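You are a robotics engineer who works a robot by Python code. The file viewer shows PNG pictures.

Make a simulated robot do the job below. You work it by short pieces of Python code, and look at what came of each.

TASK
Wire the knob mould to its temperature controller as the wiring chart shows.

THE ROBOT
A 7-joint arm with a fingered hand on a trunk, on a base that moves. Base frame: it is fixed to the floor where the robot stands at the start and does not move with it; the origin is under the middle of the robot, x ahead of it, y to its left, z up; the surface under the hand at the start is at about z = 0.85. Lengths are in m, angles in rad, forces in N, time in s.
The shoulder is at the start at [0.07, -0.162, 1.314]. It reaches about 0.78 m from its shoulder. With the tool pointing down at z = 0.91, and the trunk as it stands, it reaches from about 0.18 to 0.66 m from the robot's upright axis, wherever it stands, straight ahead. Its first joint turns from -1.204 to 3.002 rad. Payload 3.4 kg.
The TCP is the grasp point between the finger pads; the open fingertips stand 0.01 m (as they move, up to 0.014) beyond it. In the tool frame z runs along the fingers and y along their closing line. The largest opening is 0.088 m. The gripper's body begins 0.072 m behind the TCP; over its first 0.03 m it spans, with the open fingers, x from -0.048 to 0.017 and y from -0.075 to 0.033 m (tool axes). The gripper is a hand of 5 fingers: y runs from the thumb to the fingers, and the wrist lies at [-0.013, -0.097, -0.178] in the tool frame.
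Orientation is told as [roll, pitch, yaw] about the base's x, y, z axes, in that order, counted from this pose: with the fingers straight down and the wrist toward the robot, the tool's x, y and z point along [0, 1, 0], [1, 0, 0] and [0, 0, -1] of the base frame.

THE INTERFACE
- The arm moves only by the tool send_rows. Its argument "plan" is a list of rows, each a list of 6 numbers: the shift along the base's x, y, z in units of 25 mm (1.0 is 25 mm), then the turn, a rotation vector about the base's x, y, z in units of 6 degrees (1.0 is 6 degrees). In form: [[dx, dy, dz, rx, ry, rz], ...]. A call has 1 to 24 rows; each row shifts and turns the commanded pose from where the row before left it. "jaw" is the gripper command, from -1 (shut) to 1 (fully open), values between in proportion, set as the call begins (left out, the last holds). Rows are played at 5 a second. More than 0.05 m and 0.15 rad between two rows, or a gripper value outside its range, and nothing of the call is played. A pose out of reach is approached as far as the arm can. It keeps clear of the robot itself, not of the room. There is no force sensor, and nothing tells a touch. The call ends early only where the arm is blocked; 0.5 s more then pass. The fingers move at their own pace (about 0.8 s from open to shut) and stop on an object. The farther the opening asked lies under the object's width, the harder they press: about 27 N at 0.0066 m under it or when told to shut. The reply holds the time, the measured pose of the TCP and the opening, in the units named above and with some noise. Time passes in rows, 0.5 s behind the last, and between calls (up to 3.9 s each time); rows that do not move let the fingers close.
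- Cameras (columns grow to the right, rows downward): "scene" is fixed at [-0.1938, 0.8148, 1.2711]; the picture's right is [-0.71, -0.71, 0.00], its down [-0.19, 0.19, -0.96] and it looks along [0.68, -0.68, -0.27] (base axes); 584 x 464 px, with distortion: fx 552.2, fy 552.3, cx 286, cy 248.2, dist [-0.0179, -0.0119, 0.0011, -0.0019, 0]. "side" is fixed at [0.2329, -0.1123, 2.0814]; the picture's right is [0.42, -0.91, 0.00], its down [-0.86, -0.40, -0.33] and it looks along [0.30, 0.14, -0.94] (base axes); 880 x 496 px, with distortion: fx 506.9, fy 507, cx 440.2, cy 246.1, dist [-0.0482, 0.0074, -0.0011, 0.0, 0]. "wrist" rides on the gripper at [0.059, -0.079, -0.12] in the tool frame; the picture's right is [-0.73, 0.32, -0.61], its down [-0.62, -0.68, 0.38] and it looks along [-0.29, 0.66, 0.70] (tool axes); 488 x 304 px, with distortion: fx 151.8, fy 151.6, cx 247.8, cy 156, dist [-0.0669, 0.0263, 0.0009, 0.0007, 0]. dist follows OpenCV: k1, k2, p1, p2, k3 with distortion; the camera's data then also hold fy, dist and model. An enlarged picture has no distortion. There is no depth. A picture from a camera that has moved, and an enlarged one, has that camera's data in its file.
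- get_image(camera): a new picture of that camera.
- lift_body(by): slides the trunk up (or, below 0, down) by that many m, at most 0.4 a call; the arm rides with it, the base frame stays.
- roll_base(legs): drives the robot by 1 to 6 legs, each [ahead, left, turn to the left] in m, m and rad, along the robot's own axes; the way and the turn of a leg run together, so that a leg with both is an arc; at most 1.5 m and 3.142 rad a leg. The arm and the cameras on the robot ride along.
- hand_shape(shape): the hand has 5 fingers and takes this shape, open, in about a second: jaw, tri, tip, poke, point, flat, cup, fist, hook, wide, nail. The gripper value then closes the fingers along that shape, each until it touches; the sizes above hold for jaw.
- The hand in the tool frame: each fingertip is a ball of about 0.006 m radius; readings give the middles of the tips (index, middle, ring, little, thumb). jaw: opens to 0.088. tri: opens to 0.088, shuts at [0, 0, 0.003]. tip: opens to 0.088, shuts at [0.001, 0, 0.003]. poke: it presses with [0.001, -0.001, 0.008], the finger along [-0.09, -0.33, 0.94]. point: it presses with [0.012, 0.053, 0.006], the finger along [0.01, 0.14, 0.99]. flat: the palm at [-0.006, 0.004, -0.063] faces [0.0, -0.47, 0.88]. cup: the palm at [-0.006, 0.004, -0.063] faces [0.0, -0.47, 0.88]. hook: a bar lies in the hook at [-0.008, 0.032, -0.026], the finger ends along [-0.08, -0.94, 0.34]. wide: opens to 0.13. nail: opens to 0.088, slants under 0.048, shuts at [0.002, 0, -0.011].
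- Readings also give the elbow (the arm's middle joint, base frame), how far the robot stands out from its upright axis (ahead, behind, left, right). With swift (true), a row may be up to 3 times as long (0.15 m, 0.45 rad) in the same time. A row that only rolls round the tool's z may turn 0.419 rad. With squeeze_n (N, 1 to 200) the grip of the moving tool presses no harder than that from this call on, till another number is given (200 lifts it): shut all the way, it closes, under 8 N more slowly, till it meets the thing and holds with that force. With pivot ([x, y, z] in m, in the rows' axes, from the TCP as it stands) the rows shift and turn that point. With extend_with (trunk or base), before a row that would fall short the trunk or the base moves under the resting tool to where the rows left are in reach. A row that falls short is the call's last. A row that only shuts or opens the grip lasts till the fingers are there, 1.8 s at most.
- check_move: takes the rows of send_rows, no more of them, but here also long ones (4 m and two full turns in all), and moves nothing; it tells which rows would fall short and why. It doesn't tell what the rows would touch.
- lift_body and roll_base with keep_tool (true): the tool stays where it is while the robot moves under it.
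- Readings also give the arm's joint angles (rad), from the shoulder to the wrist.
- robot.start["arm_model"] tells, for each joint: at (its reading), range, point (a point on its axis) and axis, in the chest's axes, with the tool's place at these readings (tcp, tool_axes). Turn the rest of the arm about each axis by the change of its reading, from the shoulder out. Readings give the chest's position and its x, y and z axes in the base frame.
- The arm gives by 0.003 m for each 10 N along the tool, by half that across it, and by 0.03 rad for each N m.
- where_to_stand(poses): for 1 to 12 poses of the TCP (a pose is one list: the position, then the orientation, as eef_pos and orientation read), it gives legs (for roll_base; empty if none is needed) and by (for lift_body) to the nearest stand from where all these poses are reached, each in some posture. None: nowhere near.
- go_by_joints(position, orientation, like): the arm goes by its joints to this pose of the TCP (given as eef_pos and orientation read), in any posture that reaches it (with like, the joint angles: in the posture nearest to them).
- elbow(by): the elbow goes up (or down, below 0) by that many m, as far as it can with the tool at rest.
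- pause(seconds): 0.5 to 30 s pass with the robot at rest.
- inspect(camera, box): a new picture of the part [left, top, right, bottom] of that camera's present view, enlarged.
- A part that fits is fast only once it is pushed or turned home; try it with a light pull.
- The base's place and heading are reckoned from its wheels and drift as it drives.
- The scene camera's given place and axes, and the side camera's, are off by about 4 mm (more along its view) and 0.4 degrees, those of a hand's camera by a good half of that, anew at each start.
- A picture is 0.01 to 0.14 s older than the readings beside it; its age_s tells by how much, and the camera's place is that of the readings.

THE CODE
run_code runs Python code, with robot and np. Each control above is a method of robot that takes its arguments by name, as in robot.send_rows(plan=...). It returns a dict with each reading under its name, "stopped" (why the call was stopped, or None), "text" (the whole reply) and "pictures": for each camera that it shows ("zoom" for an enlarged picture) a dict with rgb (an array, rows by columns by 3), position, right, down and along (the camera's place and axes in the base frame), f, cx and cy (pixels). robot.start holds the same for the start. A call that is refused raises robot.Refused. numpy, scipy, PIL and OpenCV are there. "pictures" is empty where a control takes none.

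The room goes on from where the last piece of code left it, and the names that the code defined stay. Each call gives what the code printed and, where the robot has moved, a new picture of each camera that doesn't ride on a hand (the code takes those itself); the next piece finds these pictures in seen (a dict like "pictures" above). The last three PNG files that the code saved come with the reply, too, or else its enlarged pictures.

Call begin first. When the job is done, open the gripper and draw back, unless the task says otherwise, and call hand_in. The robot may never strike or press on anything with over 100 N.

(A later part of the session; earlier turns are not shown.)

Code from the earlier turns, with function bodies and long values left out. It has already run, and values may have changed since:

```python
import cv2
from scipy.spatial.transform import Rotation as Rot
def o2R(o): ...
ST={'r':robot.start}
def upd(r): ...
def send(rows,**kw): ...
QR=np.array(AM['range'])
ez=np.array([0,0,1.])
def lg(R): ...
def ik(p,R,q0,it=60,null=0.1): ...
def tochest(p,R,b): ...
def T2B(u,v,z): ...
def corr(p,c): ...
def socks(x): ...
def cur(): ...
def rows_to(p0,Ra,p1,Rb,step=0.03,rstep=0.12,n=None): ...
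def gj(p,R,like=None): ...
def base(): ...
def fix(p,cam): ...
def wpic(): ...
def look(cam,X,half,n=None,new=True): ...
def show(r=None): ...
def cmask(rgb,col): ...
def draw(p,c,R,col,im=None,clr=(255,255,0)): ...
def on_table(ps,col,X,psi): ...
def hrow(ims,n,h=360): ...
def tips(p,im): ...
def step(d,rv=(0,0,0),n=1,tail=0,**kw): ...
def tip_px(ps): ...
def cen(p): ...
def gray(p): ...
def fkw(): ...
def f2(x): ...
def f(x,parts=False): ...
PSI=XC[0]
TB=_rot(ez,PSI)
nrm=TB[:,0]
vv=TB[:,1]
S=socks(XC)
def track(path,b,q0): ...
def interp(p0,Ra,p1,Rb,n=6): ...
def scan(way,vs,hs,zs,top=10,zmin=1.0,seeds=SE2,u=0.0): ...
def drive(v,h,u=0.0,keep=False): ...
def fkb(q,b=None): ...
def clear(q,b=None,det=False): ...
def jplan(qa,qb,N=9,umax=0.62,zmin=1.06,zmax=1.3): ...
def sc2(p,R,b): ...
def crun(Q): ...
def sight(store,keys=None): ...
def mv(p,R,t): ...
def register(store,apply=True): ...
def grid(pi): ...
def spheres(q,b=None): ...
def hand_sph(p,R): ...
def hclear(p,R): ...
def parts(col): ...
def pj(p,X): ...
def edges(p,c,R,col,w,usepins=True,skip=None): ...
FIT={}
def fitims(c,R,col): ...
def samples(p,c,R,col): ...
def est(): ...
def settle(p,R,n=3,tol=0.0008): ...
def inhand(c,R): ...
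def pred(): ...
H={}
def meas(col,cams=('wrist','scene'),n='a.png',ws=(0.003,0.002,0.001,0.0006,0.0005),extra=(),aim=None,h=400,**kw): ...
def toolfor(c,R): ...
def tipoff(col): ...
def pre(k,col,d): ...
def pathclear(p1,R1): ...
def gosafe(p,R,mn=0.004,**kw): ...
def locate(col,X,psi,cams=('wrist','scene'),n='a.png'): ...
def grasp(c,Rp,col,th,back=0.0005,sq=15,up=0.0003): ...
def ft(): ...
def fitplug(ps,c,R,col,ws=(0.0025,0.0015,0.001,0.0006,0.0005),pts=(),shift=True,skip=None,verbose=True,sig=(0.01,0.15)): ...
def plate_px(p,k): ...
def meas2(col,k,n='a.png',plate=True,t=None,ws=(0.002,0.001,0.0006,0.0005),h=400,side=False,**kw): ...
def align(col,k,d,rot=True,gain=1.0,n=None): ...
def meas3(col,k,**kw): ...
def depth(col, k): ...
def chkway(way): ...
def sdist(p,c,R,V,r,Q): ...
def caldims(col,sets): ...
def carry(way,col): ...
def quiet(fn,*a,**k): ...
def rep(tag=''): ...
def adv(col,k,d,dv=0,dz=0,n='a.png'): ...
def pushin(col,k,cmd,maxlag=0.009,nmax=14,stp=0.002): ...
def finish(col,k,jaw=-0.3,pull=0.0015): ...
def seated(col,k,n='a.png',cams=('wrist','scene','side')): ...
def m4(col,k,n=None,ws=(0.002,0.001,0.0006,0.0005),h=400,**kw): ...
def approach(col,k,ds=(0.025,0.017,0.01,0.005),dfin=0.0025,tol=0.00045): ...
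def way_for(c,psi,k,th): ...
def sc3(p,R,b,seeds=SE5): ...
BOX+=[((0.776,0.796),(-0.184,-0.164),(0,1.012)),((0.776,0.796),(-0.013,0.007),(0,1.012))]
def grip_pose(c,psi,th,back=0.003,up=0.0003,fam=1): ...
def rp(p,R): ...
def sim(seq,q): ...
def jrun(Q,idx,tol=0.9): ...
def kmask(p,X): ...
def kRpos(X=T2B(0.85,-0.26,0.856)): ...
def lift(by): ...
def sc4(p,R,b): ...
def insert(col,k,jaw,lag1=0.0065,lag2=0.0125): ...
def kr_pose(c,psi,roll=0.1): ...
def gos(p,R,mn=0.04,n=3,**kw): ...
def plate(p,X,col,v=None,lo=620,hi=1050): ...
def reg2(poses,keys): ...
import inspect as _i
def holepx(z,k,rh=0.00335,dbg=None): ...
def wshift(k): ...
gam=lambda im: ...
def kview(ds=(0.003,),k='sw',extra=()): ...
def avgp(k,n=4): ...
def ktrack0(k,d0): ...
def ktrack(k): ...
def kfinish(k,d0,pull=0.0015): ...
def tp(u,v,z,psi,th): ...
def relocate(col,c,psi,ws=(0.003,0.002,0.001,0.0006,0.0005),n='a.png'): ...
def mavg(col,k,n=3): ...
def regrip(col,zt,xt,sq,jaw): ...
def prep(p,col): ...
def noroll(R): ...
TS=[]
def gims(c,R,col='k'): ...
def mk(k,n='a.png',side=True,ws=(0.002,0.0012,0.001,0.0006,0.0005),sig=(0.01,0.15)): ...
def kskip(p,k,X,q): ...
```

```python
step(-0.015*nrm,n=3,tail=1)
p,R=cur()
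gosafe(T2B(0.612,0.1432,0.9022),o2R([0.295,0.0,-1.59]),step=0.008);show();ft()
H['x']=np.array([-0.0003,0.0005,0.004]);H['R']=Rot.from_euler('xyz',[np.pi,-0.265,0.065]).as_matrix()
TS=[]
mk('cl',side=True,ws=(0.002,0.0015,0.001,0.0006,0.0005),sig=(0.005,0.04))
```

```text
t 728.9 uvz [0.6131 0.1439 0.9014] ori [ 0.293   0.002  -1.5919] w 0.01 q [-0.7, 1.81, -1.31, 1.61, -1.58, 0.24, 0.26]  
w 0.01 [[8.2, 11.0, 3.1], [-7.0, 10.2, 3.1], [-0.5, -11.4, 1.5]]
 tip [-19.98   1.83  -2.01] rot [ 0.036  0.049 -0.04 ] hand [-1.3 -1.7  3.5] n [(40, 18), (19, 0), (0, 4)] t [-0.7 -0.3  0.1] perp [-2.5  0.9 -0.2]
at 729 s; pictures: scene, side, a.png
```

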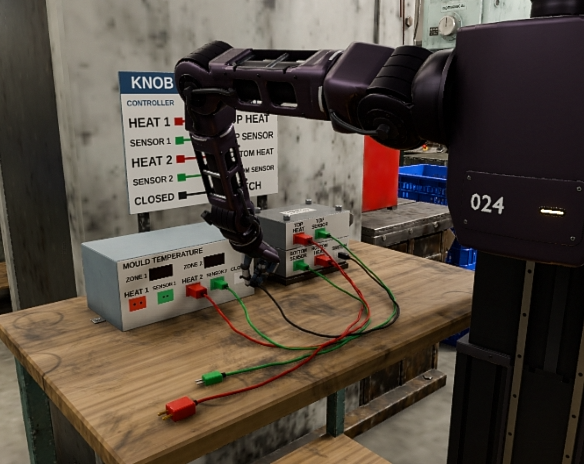

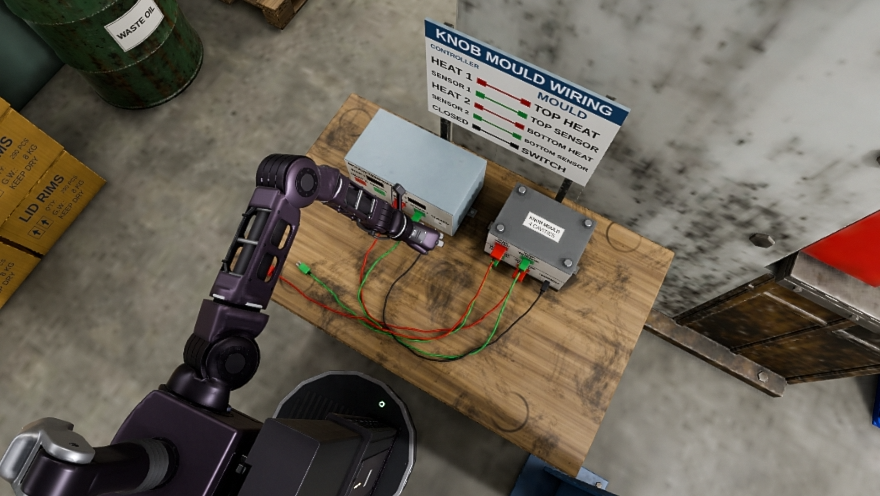

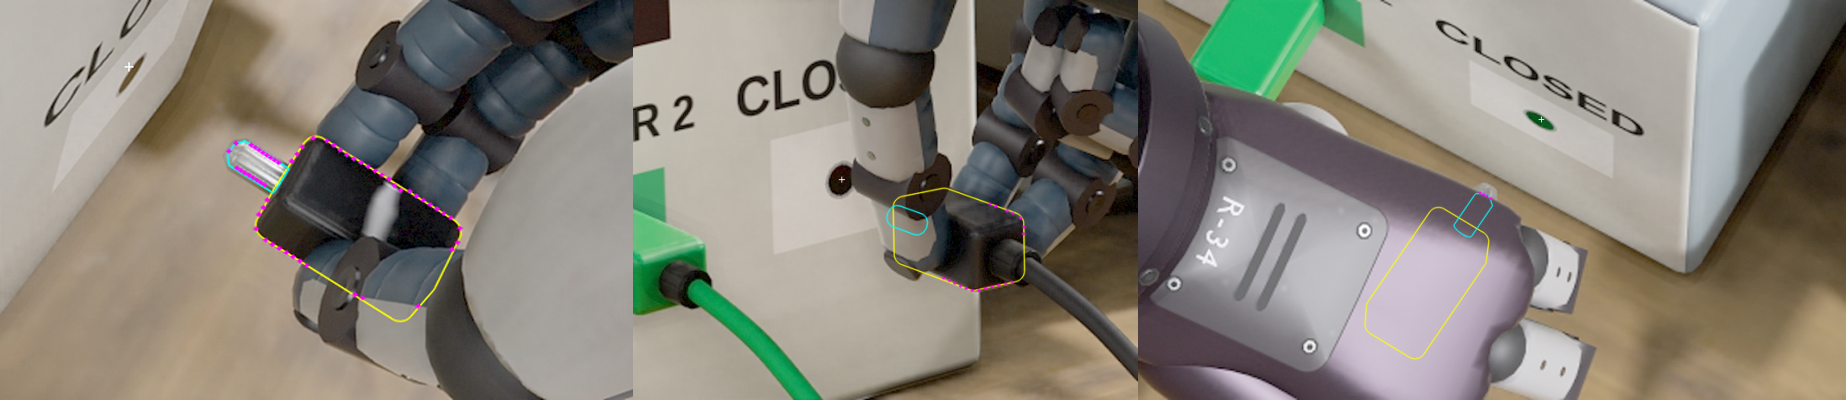

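```python
H['x']=np.array([0.0003,-0.0005,0.004]);H['R']=Rot.from_euler('xyz',[np.pi,-0.265,0.065]).as_matrix()
mk('cl',side=False,ws=(0.002,0.0015,0.001,0.0006,0.0005),sig=(0.005,0.03),n='b.png')
def sidechk(k,n='a.png'):
    c,R=H['c'],H['Rw'];tip=c+R[:,0]*tipoff('k')
    z=look('side',(tip+S[k])/2,9);z['rgb']=gam(z['rgb']);im=draw(z,c,R,'k')
    uv=pj(z,S[k])[0];cv2.drawMarker(im,(int(round(uv[0])),int(round(uv[1]))),(255,255,255),cv2.MARKER_CROSS,7,1)
    z2=look('scene',c-0.006*nrm,12);z2['rgb']=gam(z2['rgb'])
    hrow([z['rgb'],im,draw(z2,c,R,'k')],n,440)
sidechk('cl')
```

```text
tip [-17.61   1.67  -0.75] rot [ 0.042 -0.018  0.003] hand [ 0.8 -0.4  4.5] n [(41, 18), (20, 0)] t [-0.7 -0.3  0.1] perp [ 0.  0. -0.]
at 729 s; pictures: b.png
```

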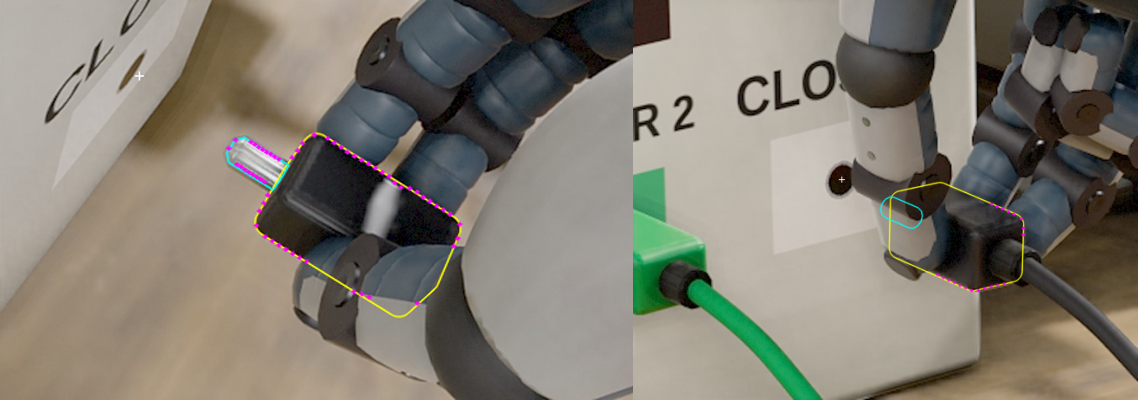

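```python
wpic();z=look('wrist',S['cl'],30,new=False);o=holepx(z,'cl');print(o,pj(z,S['cl']))
im=z['rgb'].copy();uv=pj(z,S['cl'])[0]
cv2.drawMarker(im,tuple(int(round(a)) for a in uv),(255,255,255),cv2.MARKER_CROSS,7,1)
if o:cv2.drawMarker(im,tuple(int(round(a)) for a in uv+o[0]),(255,0,0),cv2.MARKER_CROSS,7,1)
hrow([im],'d.png',500)
sidechk('cl','c.png')
```

```text
(array([-6.0654, -0.9567]), np.float64(1.0867094564546778), np.float64(0.0007723403465941168)) (array([249.1334, 152.9934]), np.float64(7948.420838729139))
at 729 s; pictures: d.png
```

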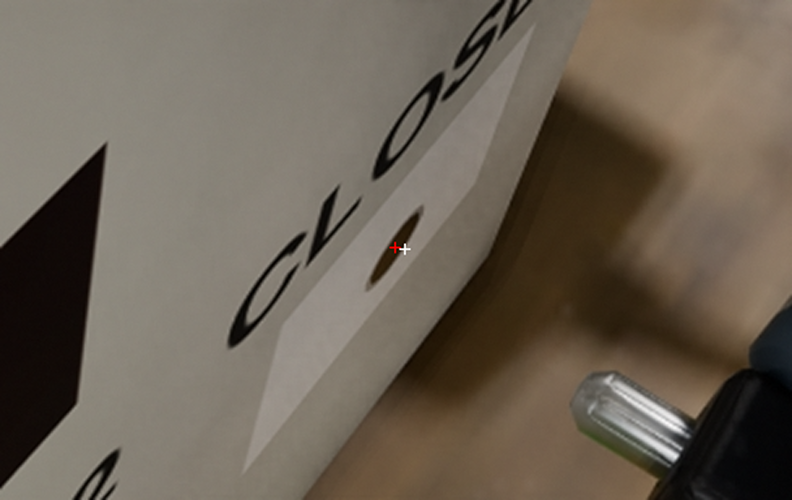

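```python
def sidechk(k,n='a.png'):
    c,R=H['c'],H['Rw'];tip=c+R[:,0]*tipoff('k')
    z=look('side',(tip+S[k])/2,9);z['rgb']=gam(z['rgb']);im=draw(z,c,R,'k')
    uv=pj(z,S[k])[0];cv2.drawMarker(im,(int(round(uv[0])),int(round(uv[1]))),(255,255,255),cv2.MARKER_CROSS,7,1)
    z2=look('scene',c-0.006*nrm,12);z2['rgb']=gam(z2['rgb'])
    hrow([z['rgb'][:,200:680],im[:,200:680],draw(z2,c,R,'k')],n,440)
sidechk('cl','c.png')
```

```text
at 729 s; pictures: c.png
```

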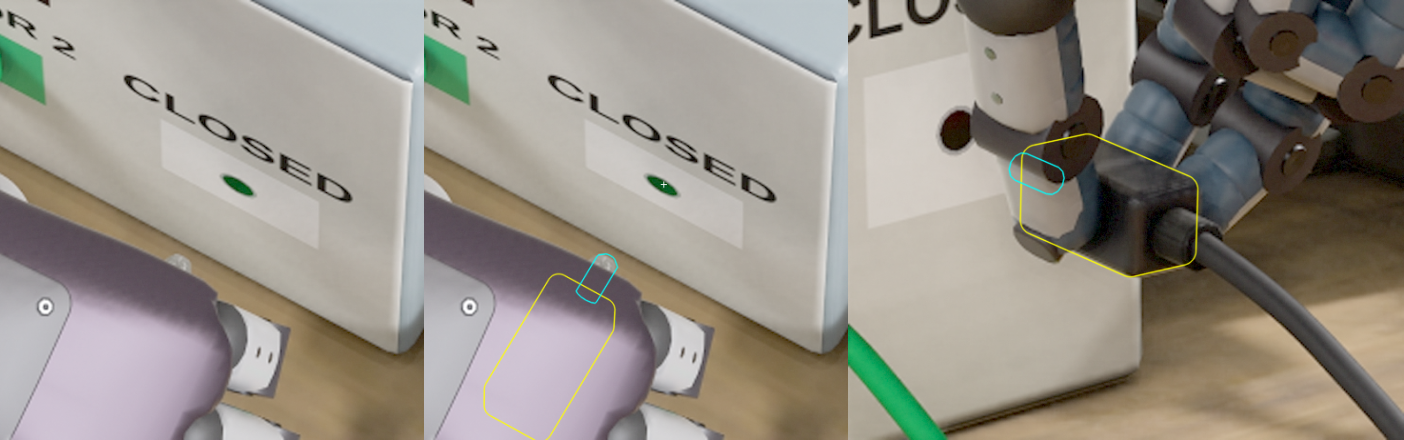

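```python
def t3init(k):
    c=H['c'];T={}
    for cam,X,ctr,half,r in(('scene',c-0.015*nrm,S[k]-0.028*nrm,16,0.008),('side',c-0.036*vv-0.008*nrm+0.045*ez,S[k]-0.03*nrm-0.02*vv+0.02*ez,14,0.012)):
        z=look(cam,ctr,half);uv,s=pj(z,X);u,v=np.round(uv).astype(int);rr=int(r*s);g=gam(z['rgb']).astype(np.float32)
        J=np.array([pj(z,X+0.001*TB[:,i])[0]-uv for i in range(3)]).T
        T[cam]=(ctr,half,g[v-rr:v+rr,u-rr:u+rr].copy(),np.array([u-rr,v-rr]),J,s)
    H['T3']=T;H['e0']=H['e'].copy();return [t[2].astype(np.uint8) for t in T.values()]
def t3(k,v=True):
    A=[];b=[];q=[]
    for cam,(ctr,half,T,o,J,s) in H['T3'].items():
        g=gam(look(cam,ctr,half)['rgb']).astype(np.float32);m=cv2.matchTemplate(g,T,cv2.TM_CCOEFF_NORMED);_,mx,_,l=cv2.minMaxLoc(m);x,y=l
        sub=lambda a,b_,c_:0.5*(a-c_)/(a-2*b_+c_)
        d=np.array([x+sub(*m[y,x-1:x+2]),y+sub(*m[y-1:y+2,x])])-o;A.append(J/s*1000);b.append(d/s*1000);q.append(round(mx,2))
    A=np.vstack(A);b=np.concatenate(b);x=np.linalg.lstsq(A,b,rcond=None)[0];e=H['e0']+x/1000;H['e']=e
    if v:print('tip',np.round(e*1000,2),'res',np.round(A@x-b,2),q,'tcp',np.round(TB.T@(cur()[0]-S[k])*1000,1))
    return e
tpl=t3init('cl');t3('cl')
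for d_ in(0.010,0.005):
    e=H['e'];step(TB@(np.array([-d_,0,0])-e),n=2,tail=2);t3('cl')
for i in range(3):
    e=H['e'];step(TB@((np.array([-0.002,0,0])-e)*0.75),tail=2);e=t3('cl')
    if np.abs(e[1:]).max()<0.0004:break
hrow(tpl+[look('wrist',S['cl']-0.005*nrm,25)['rgb'],gam(look('side',S['cl'],9)['rgb'])[:,200:680]],'c.png',380)
```

```text
tip [-17.61   1.67  -0.75] res [ 0.  0. -0. -0.] [0.98, 1.0] tcp [-42.    1.4   2.8]
tip [-10.35   0.67  -0.05] res [ 0.18  0.06 -0.05 -0.18] [0.84, 0.86] tcp [-35.2   0.7   2.4]
tip [-4.95 -1.17  0.43] res [ 0.11  0.04 -0.03 -0.12] [0.79, 0.77] tcp [-29.6  -0.9   3. ]
tip [-2.42 -1.05 -0.32] res [ 0.13  0.05 -0.04 -0.13] [0.77, 0.77] tcp [-26.9  -0.1   1.9]
tip [-1.98 -0.04 -0.16] res [ 0.14  0.05 -0.04 -0.15] [0.75, 0.77] tcp [-26.9   0.    5.2]
at 732 s; pictures: scene, side, c.png
```

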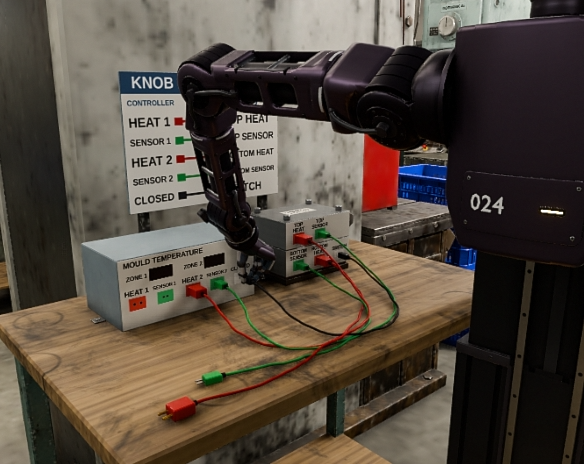

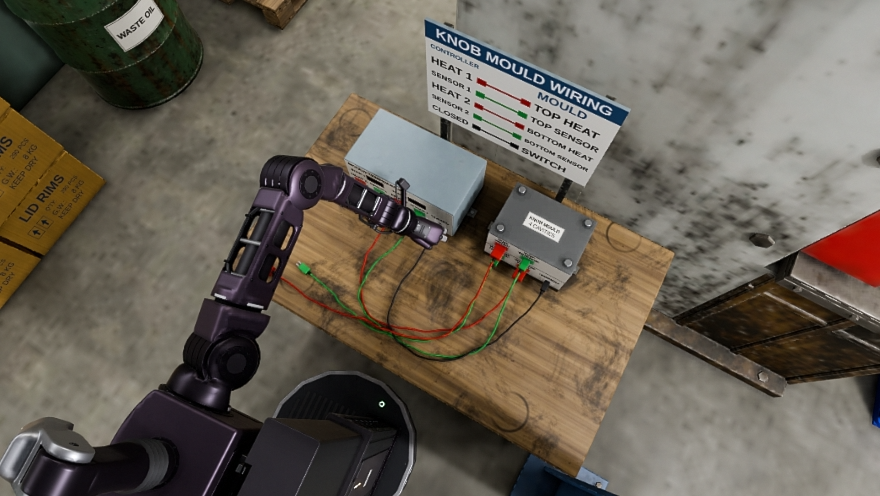

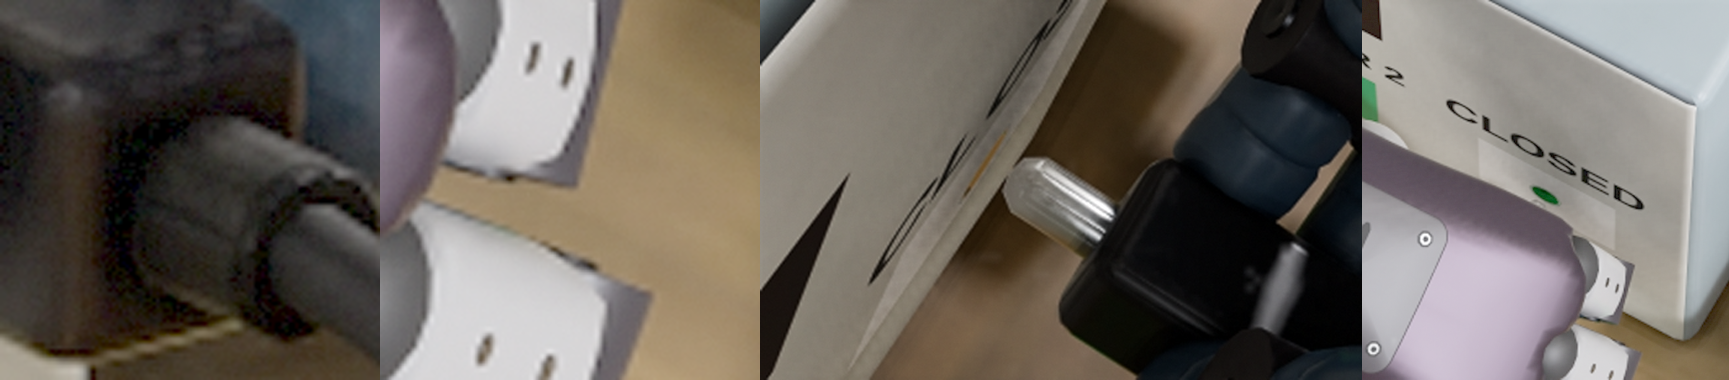

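```python
H['c']=S['cl']+TB@H['e']-nrm*tipoff('k');t3init('cl');ktrack0('cl',H['e'][0])
H['cmd']=H['e'][0];ims=[]
for i in range(6):
    e=H['e'];step(TB@np.array([0.002,-0.4*e[1],-0.4*e[2]]),tail=2);H['cmd']+=0.002
    t3('cl');d,dz,mx,im=ktrack('cl');ims.append(im);t=np.array(ST['r']['fingertips'])
    print('  cmd',round(H['cmd']*1000,1),'d',round(d*1000,2),'dz',round(dz,2),round(mx,2),'fy',np.round(t[[0,1,4],1]*1000,1))
    if d>0.0088 or H['cmd']-d>0.0048:break
hrow([ims[-1],look('wrist',S['cl']-0.005*nrm,30)['rgb']],'c.png',420)
```

```text
tip [-0.18 -0.61 -0.01] res [-0.03 -0.01  0.01  0.03] [0.95, 0.92] tcp [-23.3  -1.5   3.4]
  cmd 0.0 d -1.05 dz 0.51 0.95 fy [ 11.2  10.2 -10.6]
tip [ 0.99  0.09 -0.59] res [-0.01 -0.    0.    0.01] [0.9, 0.89] tcp [-23.   -0.3   2.4]
  cmd 2.0 d 1.1 dz -0.5 0.89 fy [ 11.2  10.2 -10.6]
tip [ 2.29 -0.21  0.15] res [-0.22 -0.08  0.06  0.22] [0.84, 0.83] tcp [-21.8  -0.5   3.5]
  cmd 4.0 d 1.55 dz 0.44 0.85 fy [ 11.2  10.2 -10.6]
tip [ 3.07 -0.63  0.58] res [-0.42 -0.15  0.12  0.43] [0.81, 0.81] tcp [-20.8  -0.    3.6]
  cmd 6.0 d 1.76 dz 1.14 0.81 fy [ 11.2  10.2 -10.6]
tip [ 4.05 -0.4   0.91] res [-0.52 -0.19  0.15  0.53] [0.78, 0.78] tcp [-19.8   1.1   3.9]
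  cmd 8.0 d 2.46 dz 1.41 0.78 fy [ 11.2  10.2 -10.7]
at 736 s; pictures: scene, side, c.png
```

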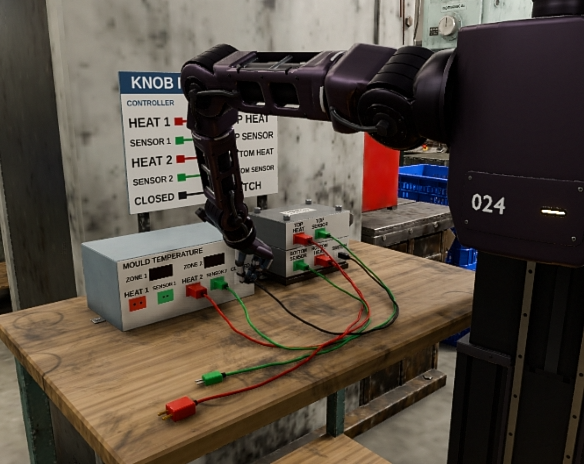

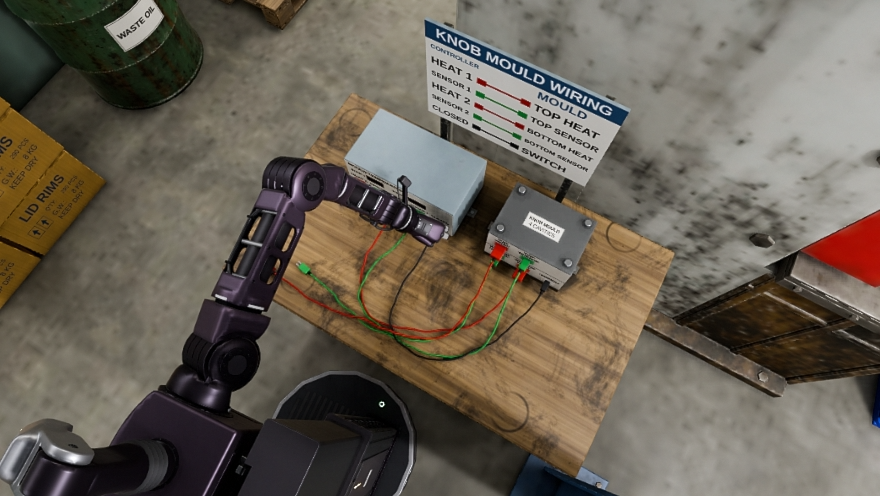

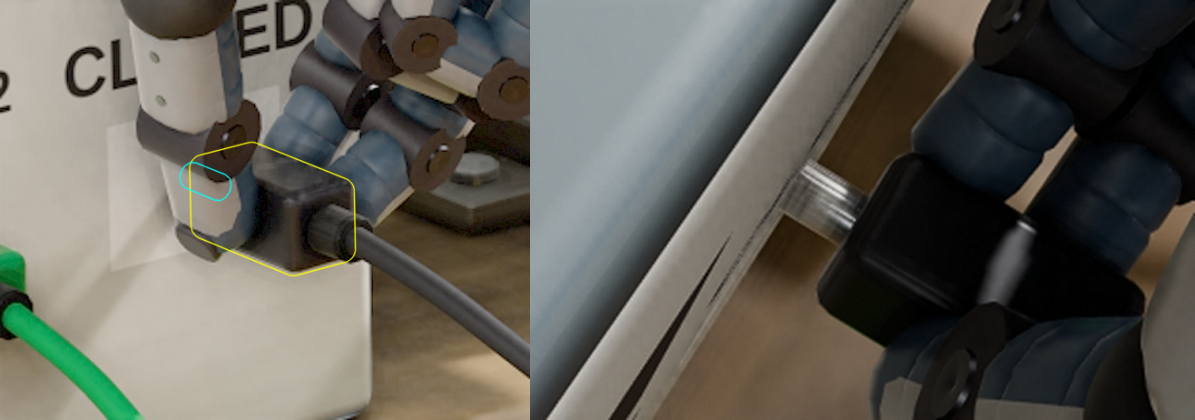

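```python
send([[0]*6]*2,jaw=-1,squeeze_n=15);ft()
ims=[]
for i in range(5):
    step(TB@np.array([0.002,0,-0.0004 if dz>1.0 else 0]),tail=2);H['cmd']+=0.002
    d,dz,mx,im=ktrack('cl');ims.append(im);t=np.array(ST['r']['fingertips'])
    print('  cmd',round(H['cmd']*1000,1),'d',round(d*1000,2),'dz',round(dz,2),round(mx,2),'fy',np.round(t[[0,1,4],1]*1000,1),'tcp',np.round(TB.T@(cur()[0]-S['cl'])*1000,1))
    if d>0.008 or H['cmd']-d>0.0105:break
hrow([ims[-1],look('wrist',S['cl']-0.005*nrm,30)['rgb']],'c.png',420)
```

```text
w 0.0091 [[6.8, 11.2, 2.7], [-7.0, 10.2, 3.1], [0.1, -10.4, 1.7]]
  cmd 10.0 d 3.66 dz 0.65 0.81 fy [ 11.2  10.  -10.9] tcp [-19.3   1.2   2.7]
  cmd 12.0 d 3.18 dz 0.92 0.82 fy [ 11.2  10.9 -10.9] tcp [-18.5   0.4   3.7]
  cmd 14.0 d 4.12 dz 1.13 0.79 fy [ 11.2  10.9 -10.9] tcp [-16.4  -0.9   2.8]
  cmd 16.0 d 9.12 dz -0.61 0.82 fy [ 11.2   9.8 -11.8] tcp [-12.9  -0.8   3.8]
at 739 s; pictures: scene, side, c.png
```

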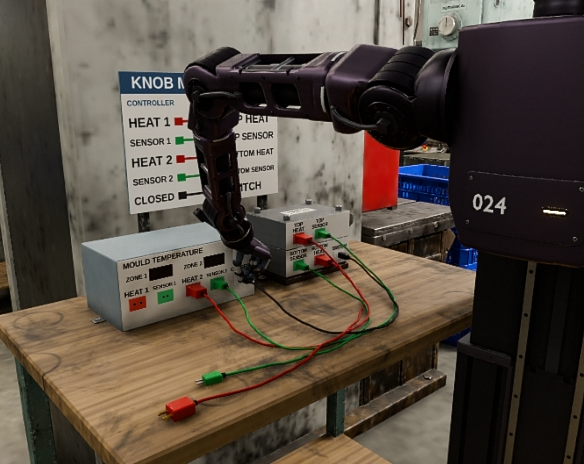

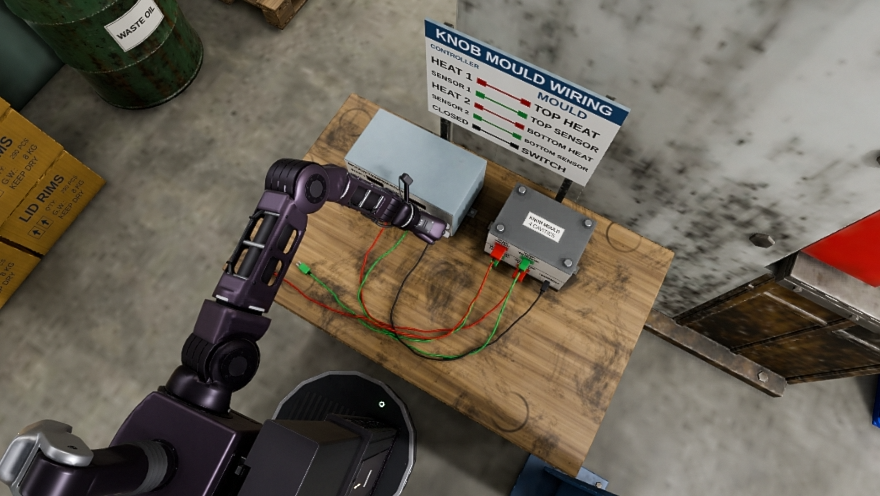

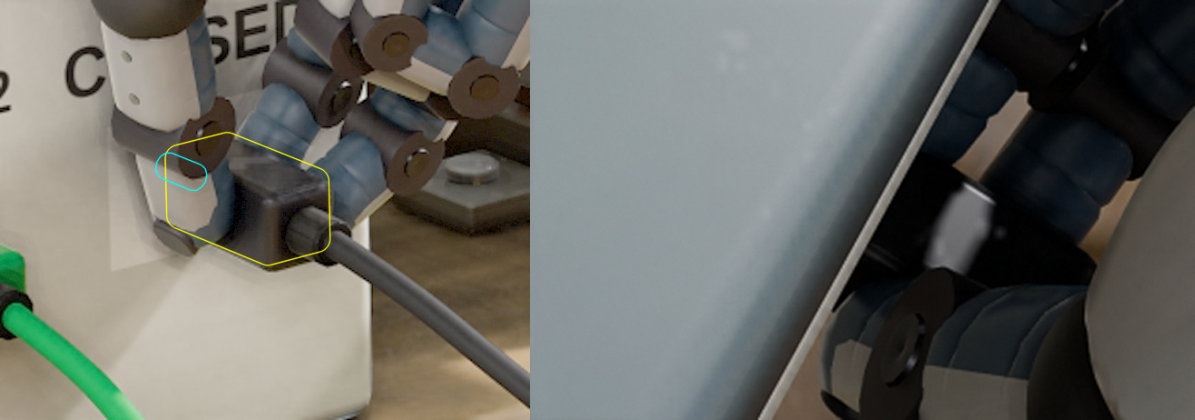

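```python
d,d2=kfinish('cl',d)
if d2>d-0.001:
    step(0.002*nrm,tail=1)
    send([[0]*6]*3,jaw=-0.35)
    step(-0.004*nrm);step(-0.012*nrm+0.03*ez,n=4);step(-0.06*nrm+0.015*ez,n=3);show()
    seated('k','cl')
```

```text
push 17.5 9.8 0.26 0.79 [-11.6   0.1   3.1]
push 19.0 9.8 0.42 0.79 [-12.3  -0.2   4.5]
after light pull 11.46 -0.17 [-15.7  -0.4   3.9]
t 747.8 uvz [0.5635 0.1437 0.9473] ori [ 0.292   0.002  -1.5919] w 0.0279 q [-0.49, 1.97, -1.52, 1.93, -2.14, 0.29, 0.79]  
cl gap/offset mm [-0.57  0.49 -0.18] rot [ 0.062 -0.006 -0.02 ] [55, 46, 50]
at 748 s; pictures: scene, side, a.png
```

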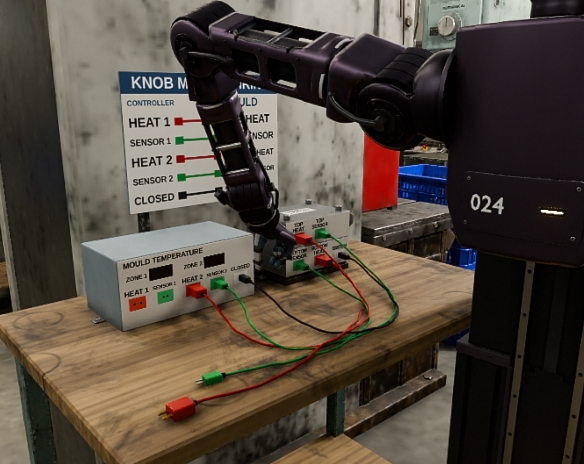

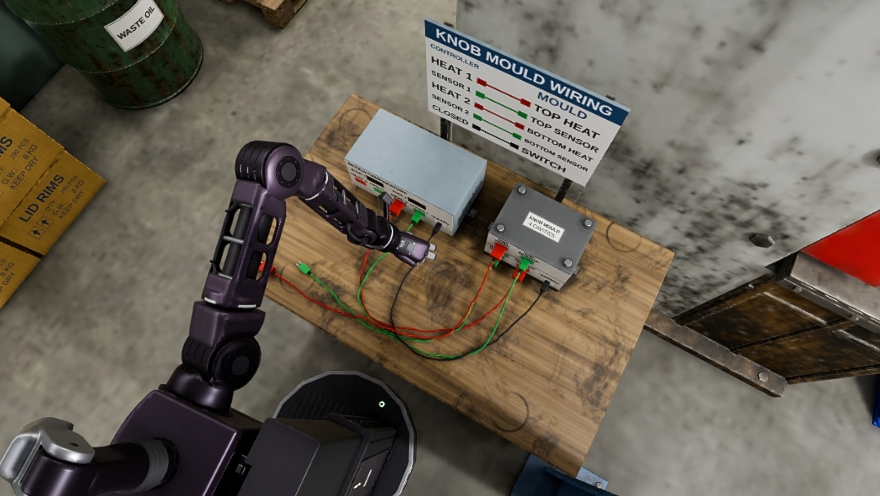

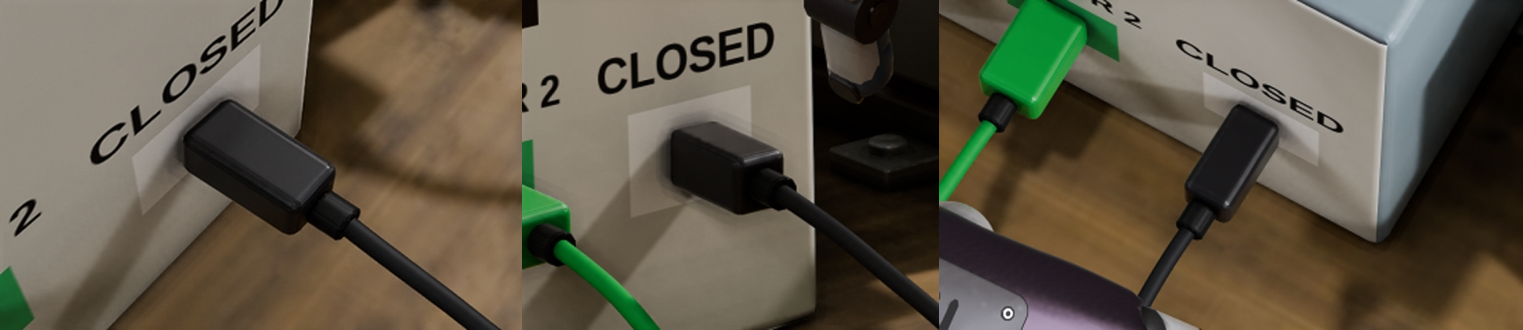

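```python
import time
wayg=[tp(0.3924,0.3892,0.862,1.32,0.19),tp(0.48,0.38,0.91,0.6,0.19),tp(0.585,0.3226,0.904,PSI,0.19),tp(0.645,0.3226,0.904,PSI,0.19)]
wayr=[tp(0.3449,0.47,0.862,1.475,0.28),tp(0.47,0.45,0.91,0.7,0.28),tp(0.58,0.3807,0.904,PSI,0.28),tp(0.645,0.3807,0.904,PSI,0.28)]
print(QR)
t0=time.time()
for u_ in(0.0,-0.12):
    print('u',u_)
    resg=scan(wayg,[-0.05,0.1,0.25,0.45],[0.9,1.3,1.7,2.1],[1.22,1.35],top=6,u=u_)
print(time.time()-t0)
```

```text
[[-1.1519  2.9671]
 [-0.4014  2.5656]
 [-2.5656  2.5656]
 [ 0.0349  2.5133]
 [-2.8623  2.8623]
 [-1.4137  1.4137]
 [-3.002   3.002 ]]
u 0.0
0.24 (0.1, 2.1, 1.22) [2.2, 1.2, 2.2, 2.3, 0.1, -0.9, -2.1] [2.1, 1.6, 1.8, 0.7, 0.1, 1.0, -1.1] [1.26 1.19]
0.18 (0.25, 1.7, 1.35) [0.6, -0.2, 2.4, 2.0, 0.2, -1.0, -0.5] [0.4, 0.8, 2.2, 0.9, -1.4, -1.1, 1.6] [1.09 1.15]
0.15 (0.45, 1.3, 1.35) [0.3, -0.3, 2.3, 2.0, 0.5, -1.2, -0.8] [0.5, 0.6, 2.1, 1.1, -1.3, -0.9, 1.2] [1.05 1.14]
0.13 (0.1, 1.7, 1.22) [1.2, -0.1, 2.2, 2.3, -0.4, -0.9, -0.6] [1.9, 1.1, 2.4, 1.0, -0.3, 1.0, -0.8] [1.11 1.24]
0.09 (0.1, 2.1, 1.22) [0.9, 2.0, -2.3, 2.3, -2.8, 1.1, 0.2] [-0.5, 1.5, -2.0, 0.7, 0.3, 1.1, -1.1] [1.28 1.18]
0.07 (0.45, 1.7, 1.35) [2.1, 2.1, 2.2, 1.8, -0.5, -1.3, -2.6] [2.4, 1.9, 1.6, 0.8, -0.0, 0.4, -1.3] [1.25 1.25]
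u -0.12
0.13 (0.45, 1.3, 1.22) [1.2, 2.3, -2.4, 2.1, -0.2, -0.7, 2.6] [0.3, 1.4, -1.8, 0.3, 2.2, -1.1, 1.9] [1.27 1.15]
0.09 (0.45, 0.9, 1.22) [1.8, 0.6, 2.5, 2.2, -0.4, -1.2, -2.2] [1.3, 0.7, 2.0, 0.5, 0.8, 1.0, -1.5] [1.25 1.15]
-1.0 (-0.05, 0.9, 1.22) [1.4, 0.3, -2.1, 0.9, -2.1, 1.1, -0.9] [1.5, 0.4, -2.2, 0.4, -1.4, 1.4, -0.5] [1.16 1.17]
-1.0 (-0.05, 0.9, 1.22) [1.3, 0.3, -1.8, 0.9, 0.9, -1.2, 2.1] [1.5, 0.4, -2.2, 0.5, 1.8, -1.4, 2.7] [1.14 1.18]
-1.0 (-0.05, 0.9, 1.22) [0.8, -0.2, 0.2, 0.9, -0.8, -1.3, 1.2] [1.3, 0.2, 0.9, 0.0, -1.3, -1.4, 2.4] [1.03 1.17]
-1.0 (-0.05, 1.3, 1.22) [1.5, 0.9, -2.2, 1.4, -2.2, 1.2, -0.7] [1.4, 0.8, -2.6, 0.4, -0.9, 1.3, -0.7] [1.19 1.17]
21.089256048202515
at 748 s; pictures: none, as the robot has not moved
```

```python
q0=np.array(ST['r']['joint angles'])
seedA=[np.array([1.0,0.5,-2.1,0.9,-2.4,0.9,-0.4]),np.array([0.5,1.2,-2.0,1.3,-2.4,0.9,0.0])]
seedB=[np.array([0.0,1.8,-1.7,1.5,-1.6,0.6,0.2])]
pg=[tp(0.3924,0.3892,0.862,1.32,0.19),tp(0.3924,0.3892,0.92,1.32,0.19),tp(0.47,0.38,0.92,0.7,0.19)]
pr=[tp(0.3449,0.47,0.862,1.475,0.28),tp(0.3449,0.47,0.92,1.475,0.28),tp(0.45,0.45,0.92,0.8,0.28)]
print('pick g');_=scan(pg,[-0.12,-0.05,0.03,0.1],[1.3,1.5,1.7,1.9],[1.27,1.35,1.42],top=6,seeds=seedA)
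print('pick r');_=scan(pr,[-0.12,-0.05,0.03,0.1],[1.3,1.5,1.7,1.9],[1.27,1.35,1.42],top=6,seeds=seedA)
print('ins g');_=scan([pg[-1]]+wayg[2:],[0.1,0.17,0.25,0.33],[1.5,1.7,1.9,2.1],[1.22,1.28,1.35],top=6,seeds=seedB)
print('ins r');_=scan([pr[-1]]+wayr[2:],[0.1,0.17,0.25,0.33],[1.5,1.7,1.9,2.1],[1.22,1.28,1.35],top=6,seeds=seedB)
```

```text
pick g
0.39 (-0.05, 1.9, 1.42) [0.7, 1.1, -1.9, 1.2, -2.3, 0.9, -0.1] [0.7, 1.2, -1.9, 0.9, -1.7, 1.0, -0.3] [1.28 1.31]
0.3 (-0.05, 1.7, 1.42) [0.8, 0.9, -2.0, 1.1, -2.3, 1.0, -0.2] [1.0, 1.0, -2.0, 0.9, -1.8, 1.1, -0.3] [1.27 1.3 ]
0.28 (0.03, 1.9, 1.42) [0.6, 1.2, -2.0, 1.4, -2.6, 0.9, 0.2] [0.6, 1.3, -1.8, 1.3, -1.9, 1.0, 0.0] [1.29 1.34]
0.24 (-0.05, 1.5, 1.42) [0.9, 0.7, -2.0, 1.0, -2.3, 1.0, -0.3] [1.0, 0.7, -2.1, 0.7, -1.8, 1.2, -0.4] [1.25 1.28]
0.24 (0.03, 1.7, 1.42) [0.8, 1.0, -2.1, 1.4, -2.5, 1.0, 0.1] [0.9, 1.2, -2.0, 1.3, -2.0, 1.1, -0.0] [1.28 1.32]
0.23 (-0.12, 1.9, 1.35) [0.9, 1.2, -1.9, 1.2, -2.2, 1.0, -0.3] [1.0, 1.2, -2.0, 0.8, -1.6, 1.2, -0.5] [1.25 1.27]
pick r
0.39 (-0.05, 1.9, 1.42) [0.8, 0.9, -2.0, 1.0, -2.4, 0.9, -0.2] [0.8, 1.0, -1.9, 0.7, -1.8, 1.0, -0.3] [1.26 1.28]
0.32 (-0.05, 1.7, 1.42) [0.9, 0.7, -2.0, 0.9, -2.4, 0.9, -0.3] [0.9, 0.7, -1.9, 0.5, -1.8, 1.1, -0.4] [1.25 1.26]
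0.26 (-0.12, 1.9, 1.35) [1.0, 1.0, -1.9, 1.0, -2.2, 0.9, -0.4] [1.0, 0.9, -1.9, 0.3, -1.6, 1.2, -0.7] [1.23 1.22]
0.25 (0.03, 1.7, 1.42) [0.9, 0.9, -2.1, 1.3, -2.6, 1.0, 0.0] [1.0, 1.0, -2.0, 1.1, -2.0, 1.1, -0.0] [1.27 1.31]
0.24 (-0.05, 1.9, 1.35) [1.0, 1.1, -2.0, 1.4, -2.4, 1.0, -0.1] [1.1, 1.2, -2.0, 1.1, -1.9, 1.2, -0.2] [1.25 1.28]
0.24 (0.03, 1.9, 1.42) [0.7, 1.0, -2.1, 1.3, -2.6, 1.0, 0.2] [0.8, 1.2, -1.9, 1.2, -2.0, 1.0, 0.0] [1.28 1.32]
ins g
0.45 (0.17, 1.9, 1.35) [-0.1, 1.7, -1.5, 1.9, -2.3, 0.8, 0.5] [-0.3, 1.3, -1.6, 0.5, -0.5, 0.9, -0.8] [1.35 1.24]
0.41 (0.17, 1.9, 1.28) [-0.1, 1.9, -1.5, 2.1, -2.3, 0.8, 0.5] [-0.2, 1.6, -1.7, 0.9, -0.4, 0.8, -0.8] [1.35 1.25]
0.39 (0.1, 1.9, 1.22) [-0.1, 2.1, -1.2, 2.1, -1.9, 0.8, 0.2] [-0.2, 1.7, -1.5, 0.9, -0.6, 1.0, -0.7] [1.35 1.24]
0.38 (0.17, 1.7, 1.28) [-0.3, 1.9, -1.0, 2.1, -2.2, 1.0, 0.4] [-0.3, 1.6, -1.1, 1.0, -1.1, 1.0, -0.4] [1.34 1.27]
0.37 (0.17, 2.1, 1.28) [0.1, 1.9, -1.9, 2.0, -2.5, 0.6, 0.8] [-0.6, 1.3, -1.9, 0.7, 0.4, 0.9, -1.2] [1.35 1.2 ]
0.36 (0.1, 2.1, 1.22) [-0.1, 2.1, -1.6, 2.0, -2.0, 0.5, 0.3] [-0.5, 1.5, -2.0, 0.7, 0.3, 1.1, -1.1] [1.35 1.18]
ins r
0.44 (0.17, 2.1, 1.28) [-0.0, 1.9, -1.6, 2.1, -2.4, 0.8, 0.7] [-0.5, 1.4, -1.8, 0.6, 0.0, 0.9, -0.9] [1.35 1.21]
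0.42 (0.17, 1.9, 1.28) [-0.2, 1.9, -1.2, 2.1, -2.3, 1.0, 0.5] [-0.2, 1.6, -1.5, 0.9, -0.8, 0.9, -0.5] [1.34 1.25]
0.33 (0.17, 2.1, 1.22) [0.0, 2.1, -1.6, 2.2, -2.4, 0.7, 0.6] [-0.4, 1.6, -1.9, 0.9, 0.1, 0.9, -1.0] [1.35 1.2 ]
0.29 (0.1, 2.1, 1.22) [-0.1, 2.1, -1.4, 2.0, -2.0, 0.7, 0.3] [-0.3, 1.5, -1.9, 0.6, -0.1, 1.1, -0.9] [1.35 1.18]
0.29 (0.17, 1.9, 1.22) [-0.2, 2.1, -1.2, 2.2, -2.2, 0.9, 0.5] [-0.2, 1.8, -1.5, 1.1, -0.7, 0.9, -0.5] [1.35 1.25]
0.29 (0.17, 1.7, 1.22) [-0.5, 2.1, -0.7, 2.2, -2.1, 1.0, 0.4] [-0.5, 1.8, -0.8, 1.1, -1.1, 1.1, -0.3] [1.34 1.26]
at 748 s; pictures: none, as the robot has not moved
```

```python
r=ST['r'];print([k for k in r.keys()]);print({k:r[k] for k in r if 'stand' in k or 'out' in k});print(BOX)
bA=(0,-0.05,1.9,1.42);bB=(0,0.17,1.9,1.28);b0=(0,0.17,1.6,1.27)
p0,R0=cur()
mid=tp(0.49,0.38,0.97,0.55,0.19)
seq=[(b0,p0,R0),(b0,*tp(0.52,0.28,0.99,0.2,0.19)),(bB,*tp(0.52,0.28,0.99,0.2,0.19)),(bB,*mid),((0,0.17,1.9,1.38),*mid),((0,-0.05,1.9,1.38),*mid),(bA,*tp(0.44,0.39,0.93,1.0,0.19)),(bA,*tp(0.3924,0.3892,0.9,1.32,0.19)),(bA,*pg[0]),(bA,*tp(0.47,0.38,0.92,0.7,0.19)),((0,0.17,1.9,1.42),*tp(0.47,0.38,0.92,0.7,0.19)),(bB,*tp(0.47,0.38,0.92,0.7,0.19)),(bB,*wayg[2]),(bB,*wayg[3])]
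_=sim(seq,q0)
```

```text
['stopped', 'text', 't', 'eef_pos', 'orientation', 'width', 'shape', 'fingertips', 'joint angles', 'elbow', "joints allow a turn about the tool's z of", 'trunk travel left (down, up)', 'robot x, y, heading', 'stands out', 'chest position', 'chest axes', 'pictures']
{"joints allow a turn about the tool's z of": [0.0, -0.524], 'stands out': [0.261, 0.261, 0.261, 0.599]}
[((0.29, 0.9), (-0.45, 0.58), (0, 0.85)), ((0.655, 0.826), (0.106, 0.416), (0, 0.987)), ((0.655, 0.812), (-0.194, 0.016), (0, 0.999)), ((0.665, 0.685), (-0.19, -0.17), (0, 1.012)), ((0.665, 0.685), (-0.013, 0.007), (0, 1.012)), ((0.85, 0.88), (-0.135, 0.295), (0.85, 1.32)), ((0.92, 1.5), (-0.8, 0.35), (0, 3)), ((0.776, 0.796), (-0.184, -0.164), (0, 1.012)), ((0.776, 0.796), (-0.013, 0.007), (0, 1.012)), ((-0.05, 0.31), (-0.85, -0.48), (0, 3))]
[0.0, 0.17, 1.6, 1.27] [0.52 0.28 0.99] m 0.38 clr 0.105 [-0.3, 2.2, -1.2, 2.1, -1.7, 0.7, 0.2]
[0.0, 0.17, 1.9, 1.28] [0.52 0.28 0.99] m 0.39 clr 0.143 [-0.2, 2.1, -1.7, 2.0, -1.7, 0.3, 0.2]
[0.0, 0.17, 1.9, 1.28] [0.49 0.38 0.97] m 0.42 clr 0.146 [-0.2, 2.1, -1.4, 2.1, -2.0, 0.6, 0.4]
[0.0, 0.17, 1.9, 1.38] [0.49 0.38 0.97] m 0.46 clr 0.158 [-0.2, 1.7, -1.4, 1.9, -2.1, 0.7, 0.5]
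[0.0, -0.05, 1.9, 1.38] [0.49 0.38 0.97] m 0.02 clr 0.158 [0.2, 1.4, -0.9, 1.2, -1.9, 1.4, -0.3]
[0.0, -0.05, 1.9, 1.42] [0.44 0.39 0.93] m 0.08 clr 0.118 [0.5, 1.3, -1.5, 1.2, -2.2, 1.1, -0.2]
[0.0, -0.05, 1.9, 1.42] [0.39 0.39 0.9 ] m 0.34 clr 0.088 [0.7, 1.2, -1.9, 1.4, -2.4, 1.0, -0.1]
[0.0, -0.05, 1.9, 1.42] [0.39 0.39 0.86] m 0.44 clr 0.05 [0.7, 1.1, -1.9, 1.2, -2.3, 0.9, -0.1]
[0.0, -0.05, 1.9, 1.42] [0.47 0.38 0.92] m 0.39 clr 0.062 [0.7, 1.2, -1.9, 0.9, -1.7, 1.0, -0.3]
[0.0, 0.17, 1.9, 1.42] [0.47 0.38 0.92] m 0.44 clr 0.108 [0.2, 1.4, -1.8, 1.6, -2.3, 0.8, 0.5]
[0.0, 0.17, 1.9, 1.28] [0.47 0.38 0.92] m 0.41 clr 0.108 [0.1, 1.9, -1.6, 2.1, -2.3, 0.8, 0.5]
[0.0, 0.17, 1.9, 1.28] [0.58 0.32 0.9 ] m 0.53 clr 0.044 [-0.1, 1.7, -1.7, 1.3, -0.8, 0.7, -0.4]
[0.0, 0.17, 1.9, 1.28] [0.64 0.32 0.9 ] m 0.61 clr 0.006 [-0.2, 1.6, -1.7, 0.9, -0.4, 0.8, -0.8]
at 748 s; pictures: none, as the robot has not moved
```

```python
print(ST['r']['trunk travel left (down, up)'])
def liftk(by):
    r=upd(robot.lift_body(by=float(by),keep_tool=True))
    if r['stopped']:print('STOPPED',r['stopped'])
gos(*tp(0.52,0.28,0.99,0.2,0.19),jaw=-0.2)
drive(0.17,1.9,u=-0.005,keep=True);show()
liftk(1.41-base()[3]);show()
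gos(*tp(0.46,0.38,0.96,0.8,0.19))
```

```text
[-0.759, 0.181]
t 753.7 uvz [0.5204 0.2829 0.9887] ori [-0.003   0.107   0.2261] w 0.0335 q [0.7, 2.37, -1.95, 2.22, -2.88, 0.5, -0.85]  
clear 0.11 elbow [0.4036 0.1541 1.4212]
base uv [-0.0041  0.1697  0.    ] (np.float64(1.8111341784967288), np.float64(1.2702368340582657))
t 756.3 uvz [0.5207 0.2803 0.9899] ori [0.     0.103  0.2201] w 0.0335 q [0.88, 2.55, -2.22, 2.09, -2.88, 0.37, -0.92]  
t 758.9 uvz [0.5206 0.2795 0.9887] ori [0.     0.103  0.2201] w 0.0335 q [1.54, 2.55, -2.52, 1.81, -2.86, 0.54, -1.3]  
t 761.3 uvz [0.4611 0.3791 0.9618] ori [0.003  0.102  0.8221] w 0.0335 q [1.79, 2.51, -2.57, 1.82, -2.8, 0.46, -1.95]  
clear 0.152 elbow [0.3822 0.1339 1.3412]
at 761 s; pictures: scene, side
```

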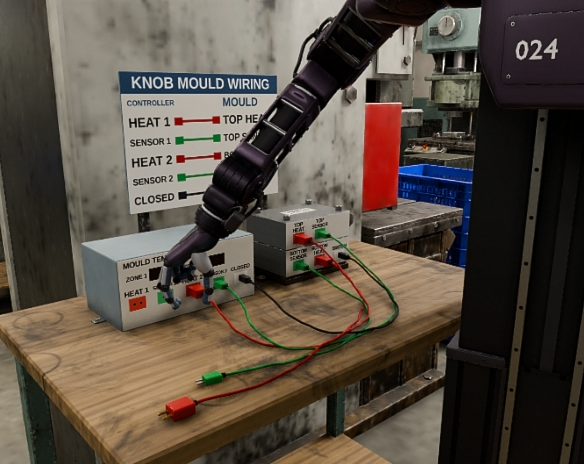

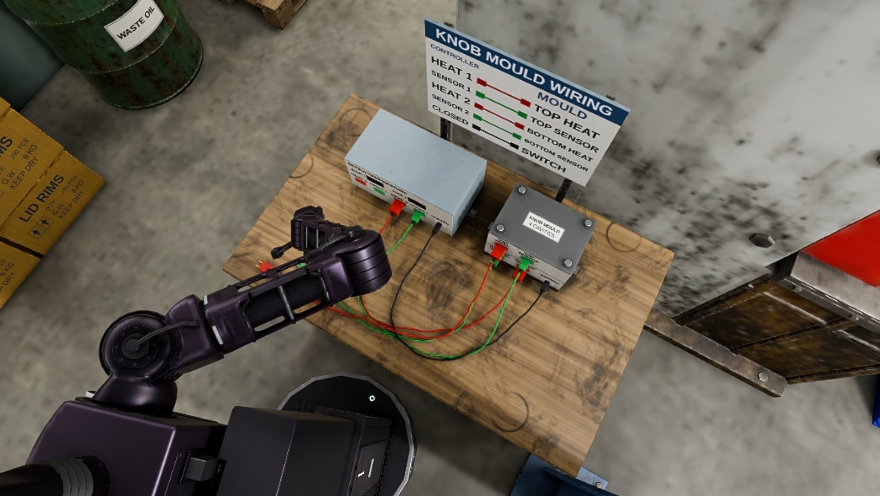

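```python
print(np.round(R0,2))
import types,dis
used={}
def names(co):
    s={i.argval for i in dis.get_instructions(co) if i.opname in('LOAD_GLOBAL','LOAD_NAME')}
    for c_ in co.co_consts:
        if isinstance(c_,types.CodeType):s|=names(c_)
    return s
for n_,f_ in list(globals().items()):
    if isinstance(f_,types.FunctionType) and f_.__globals__ is globals():
        for g_ in names(f_.__code__):
            if g_ in globals() and not callable(globals()[g_]) and not isinstance(globals()[g_],types.ModuleType):used.setdefault(g_,[]).append(n_)
for g_,l_ in used.items():print(g_,l_[:6])
```

```text
[[ 0.96 -0.02  0.29]
 [-0.02 -1.   -0.  ]
 [ 0.29 -0.   -0.96]]
robot ['zoom', 'send', 'chk', 'zoomat', 'gj', 'wristpic']
R0 ['o2R', 'R2o']
ST ['upd', 'cur', 'show', 'base', 'tips', 'fkw']
DR ['cur', 'rows_to', 'base', 'gj', 'fix', 'step']
TB ['show', 'onu', 'T2B', 'on_table', 'drive', 'clear']
q_at ['fk']
AX ['fk']
PT ['fk']
TA ['fk']
TCP0 ['fk']
DIRS ['supp_mask', 'supp_model', 'draw', 'samples']
SG ['supp_model', 'draw', 'parts']
nrm ['onu', 'sight', 'grid', 'pre', 'wshift', 'align']
ez ['RA', 'tochest', 'elb', 'plate', 'socks', 'on_table']
QR ['ik', 'marg', 'jplan']
vv ['plate', 'grid', 'meas2', 'm4', 'holepx', 't3init']
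S0 ['collect']
MT ['collect']
COL ['collect', 'sight', 'plate_px', 'wshift', 'seated', '_wshift0']
OBS ['collect']
CC ['fix']
REF ['wpic', 'look', 'wshift', '_wshift0']
PL ['draw', 'on_table', 'parts', 'samples', 'tipoff', 'locate']
ZT ['on_table', 'grip_pose', 'locate', 'relocate', 'regrip']
c ['cen']
f ['f2']
BOX ['clear', 'hclear']
SE3 ['sc2']
S ['sight', 'pre', 'plate_px', 'wshift', 'meas2', 'align']
pc ['grid']
HS ['hand_sph']
FIT ['fitplug', 'fitims', 'grasp', 'meas2', 'rep', 'seated']
MW ['est']
H ['pred', 'meas', 'toolfor', 'grasp', 'wshift', 'meas2']
t0 ['meas3']
TS ['m4', 'mk']
PSI ['way_for']
SE7 ['sc4']
at 761 s; pictures: none, as the robot has not moved
```

```python
R0=np.array([[0.,1,0],[1,0,0],[0,0,-1]]);R0.setflags(write=False)
show();print(np.round(base(),3),ST['r']['robot x, y, heading'])
pp,RR=cur();qn=np.array(ST['r']['joint angles']);pf,Rf,_=fkb(qn);print('fk check',np.round((pp-pf)*1000,1),np.round(lg(RR@Rf.T),3))
goal=tp(0.46,0.38,1.02,0.8,0.19)
qg,e=ik(*tochest(*goal,base()),np.array([0.2,1.4,-1.8,1.6,-2.3,0.8,0.5]));print(np.round(qg,2),e)
Q=jplan(qn,qg,N=7,zmin=1.02,umax=0.55)
```

```text
t 761.3 uvz [0.4611 0.3791 0.9618] ori [0.003  0.102  0.8221] w 0.0335 q [1.79, 2.51, -2.57, 1.82, -2.8, 0.46, -1.95]  
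[0.008 0.171 1.811 1.413] [0.0049, 0.1694, 1.815]
fk check [ 2.2  0.  -2.3] [ 0.001  0.004 -0.   ]
[ 0.04  1.77 -1.46  2.07 -2.41  0.99  0.43] 4.81132746406257e-16
[ 1.79  2.51 -2.57  1.82 -2.8   0.46 -1.95] [0.46 0.38 0.96] [0.38 0.13 1.34] 0.152
[ 1.5   2.37 -2.38  1.94 -2.66  0.54 -1.62] [0.48 0.39 1.02] [0.41 0.16 1.41] 0.156
[ 1.25  2.22 -2.28  1.98 -2.61  0.61 -1.28] [0.48 0.39 1.04] [0.42 0.21 1.45] 0.163
[ 1.    2.1  -2.15  2.02 -2.56  0.68 -0.94] [0.47 0.39 1.04] [0.43 0.26 1.47] 0.169
[ 0.75  1.99 -2.    2.04 -2.52  0.75 -0.59] [0.47 0.39 1.04] [0.43 0.3  1.48] 0.175
[ 0.5   1.91 -1.83  2.06 -2.48  0.83 -0.25] [0.47 0.39 1.04] [0.42 0.34 1.48] 0.181
[ 0.27  1.84 -1.65  2.07 -2.45  0.91  0.09] [0.46 0.39 1.03] [0.42 0.37 1.46] 0.188
[ 0.04  1.77 -1.46  2.07 -2.41  0.99  0.43] [0.46 0.38 1.02] [0.42 0.39 1.45] 0.198
at 761 s; pictures: none, as the robot has not moved
```

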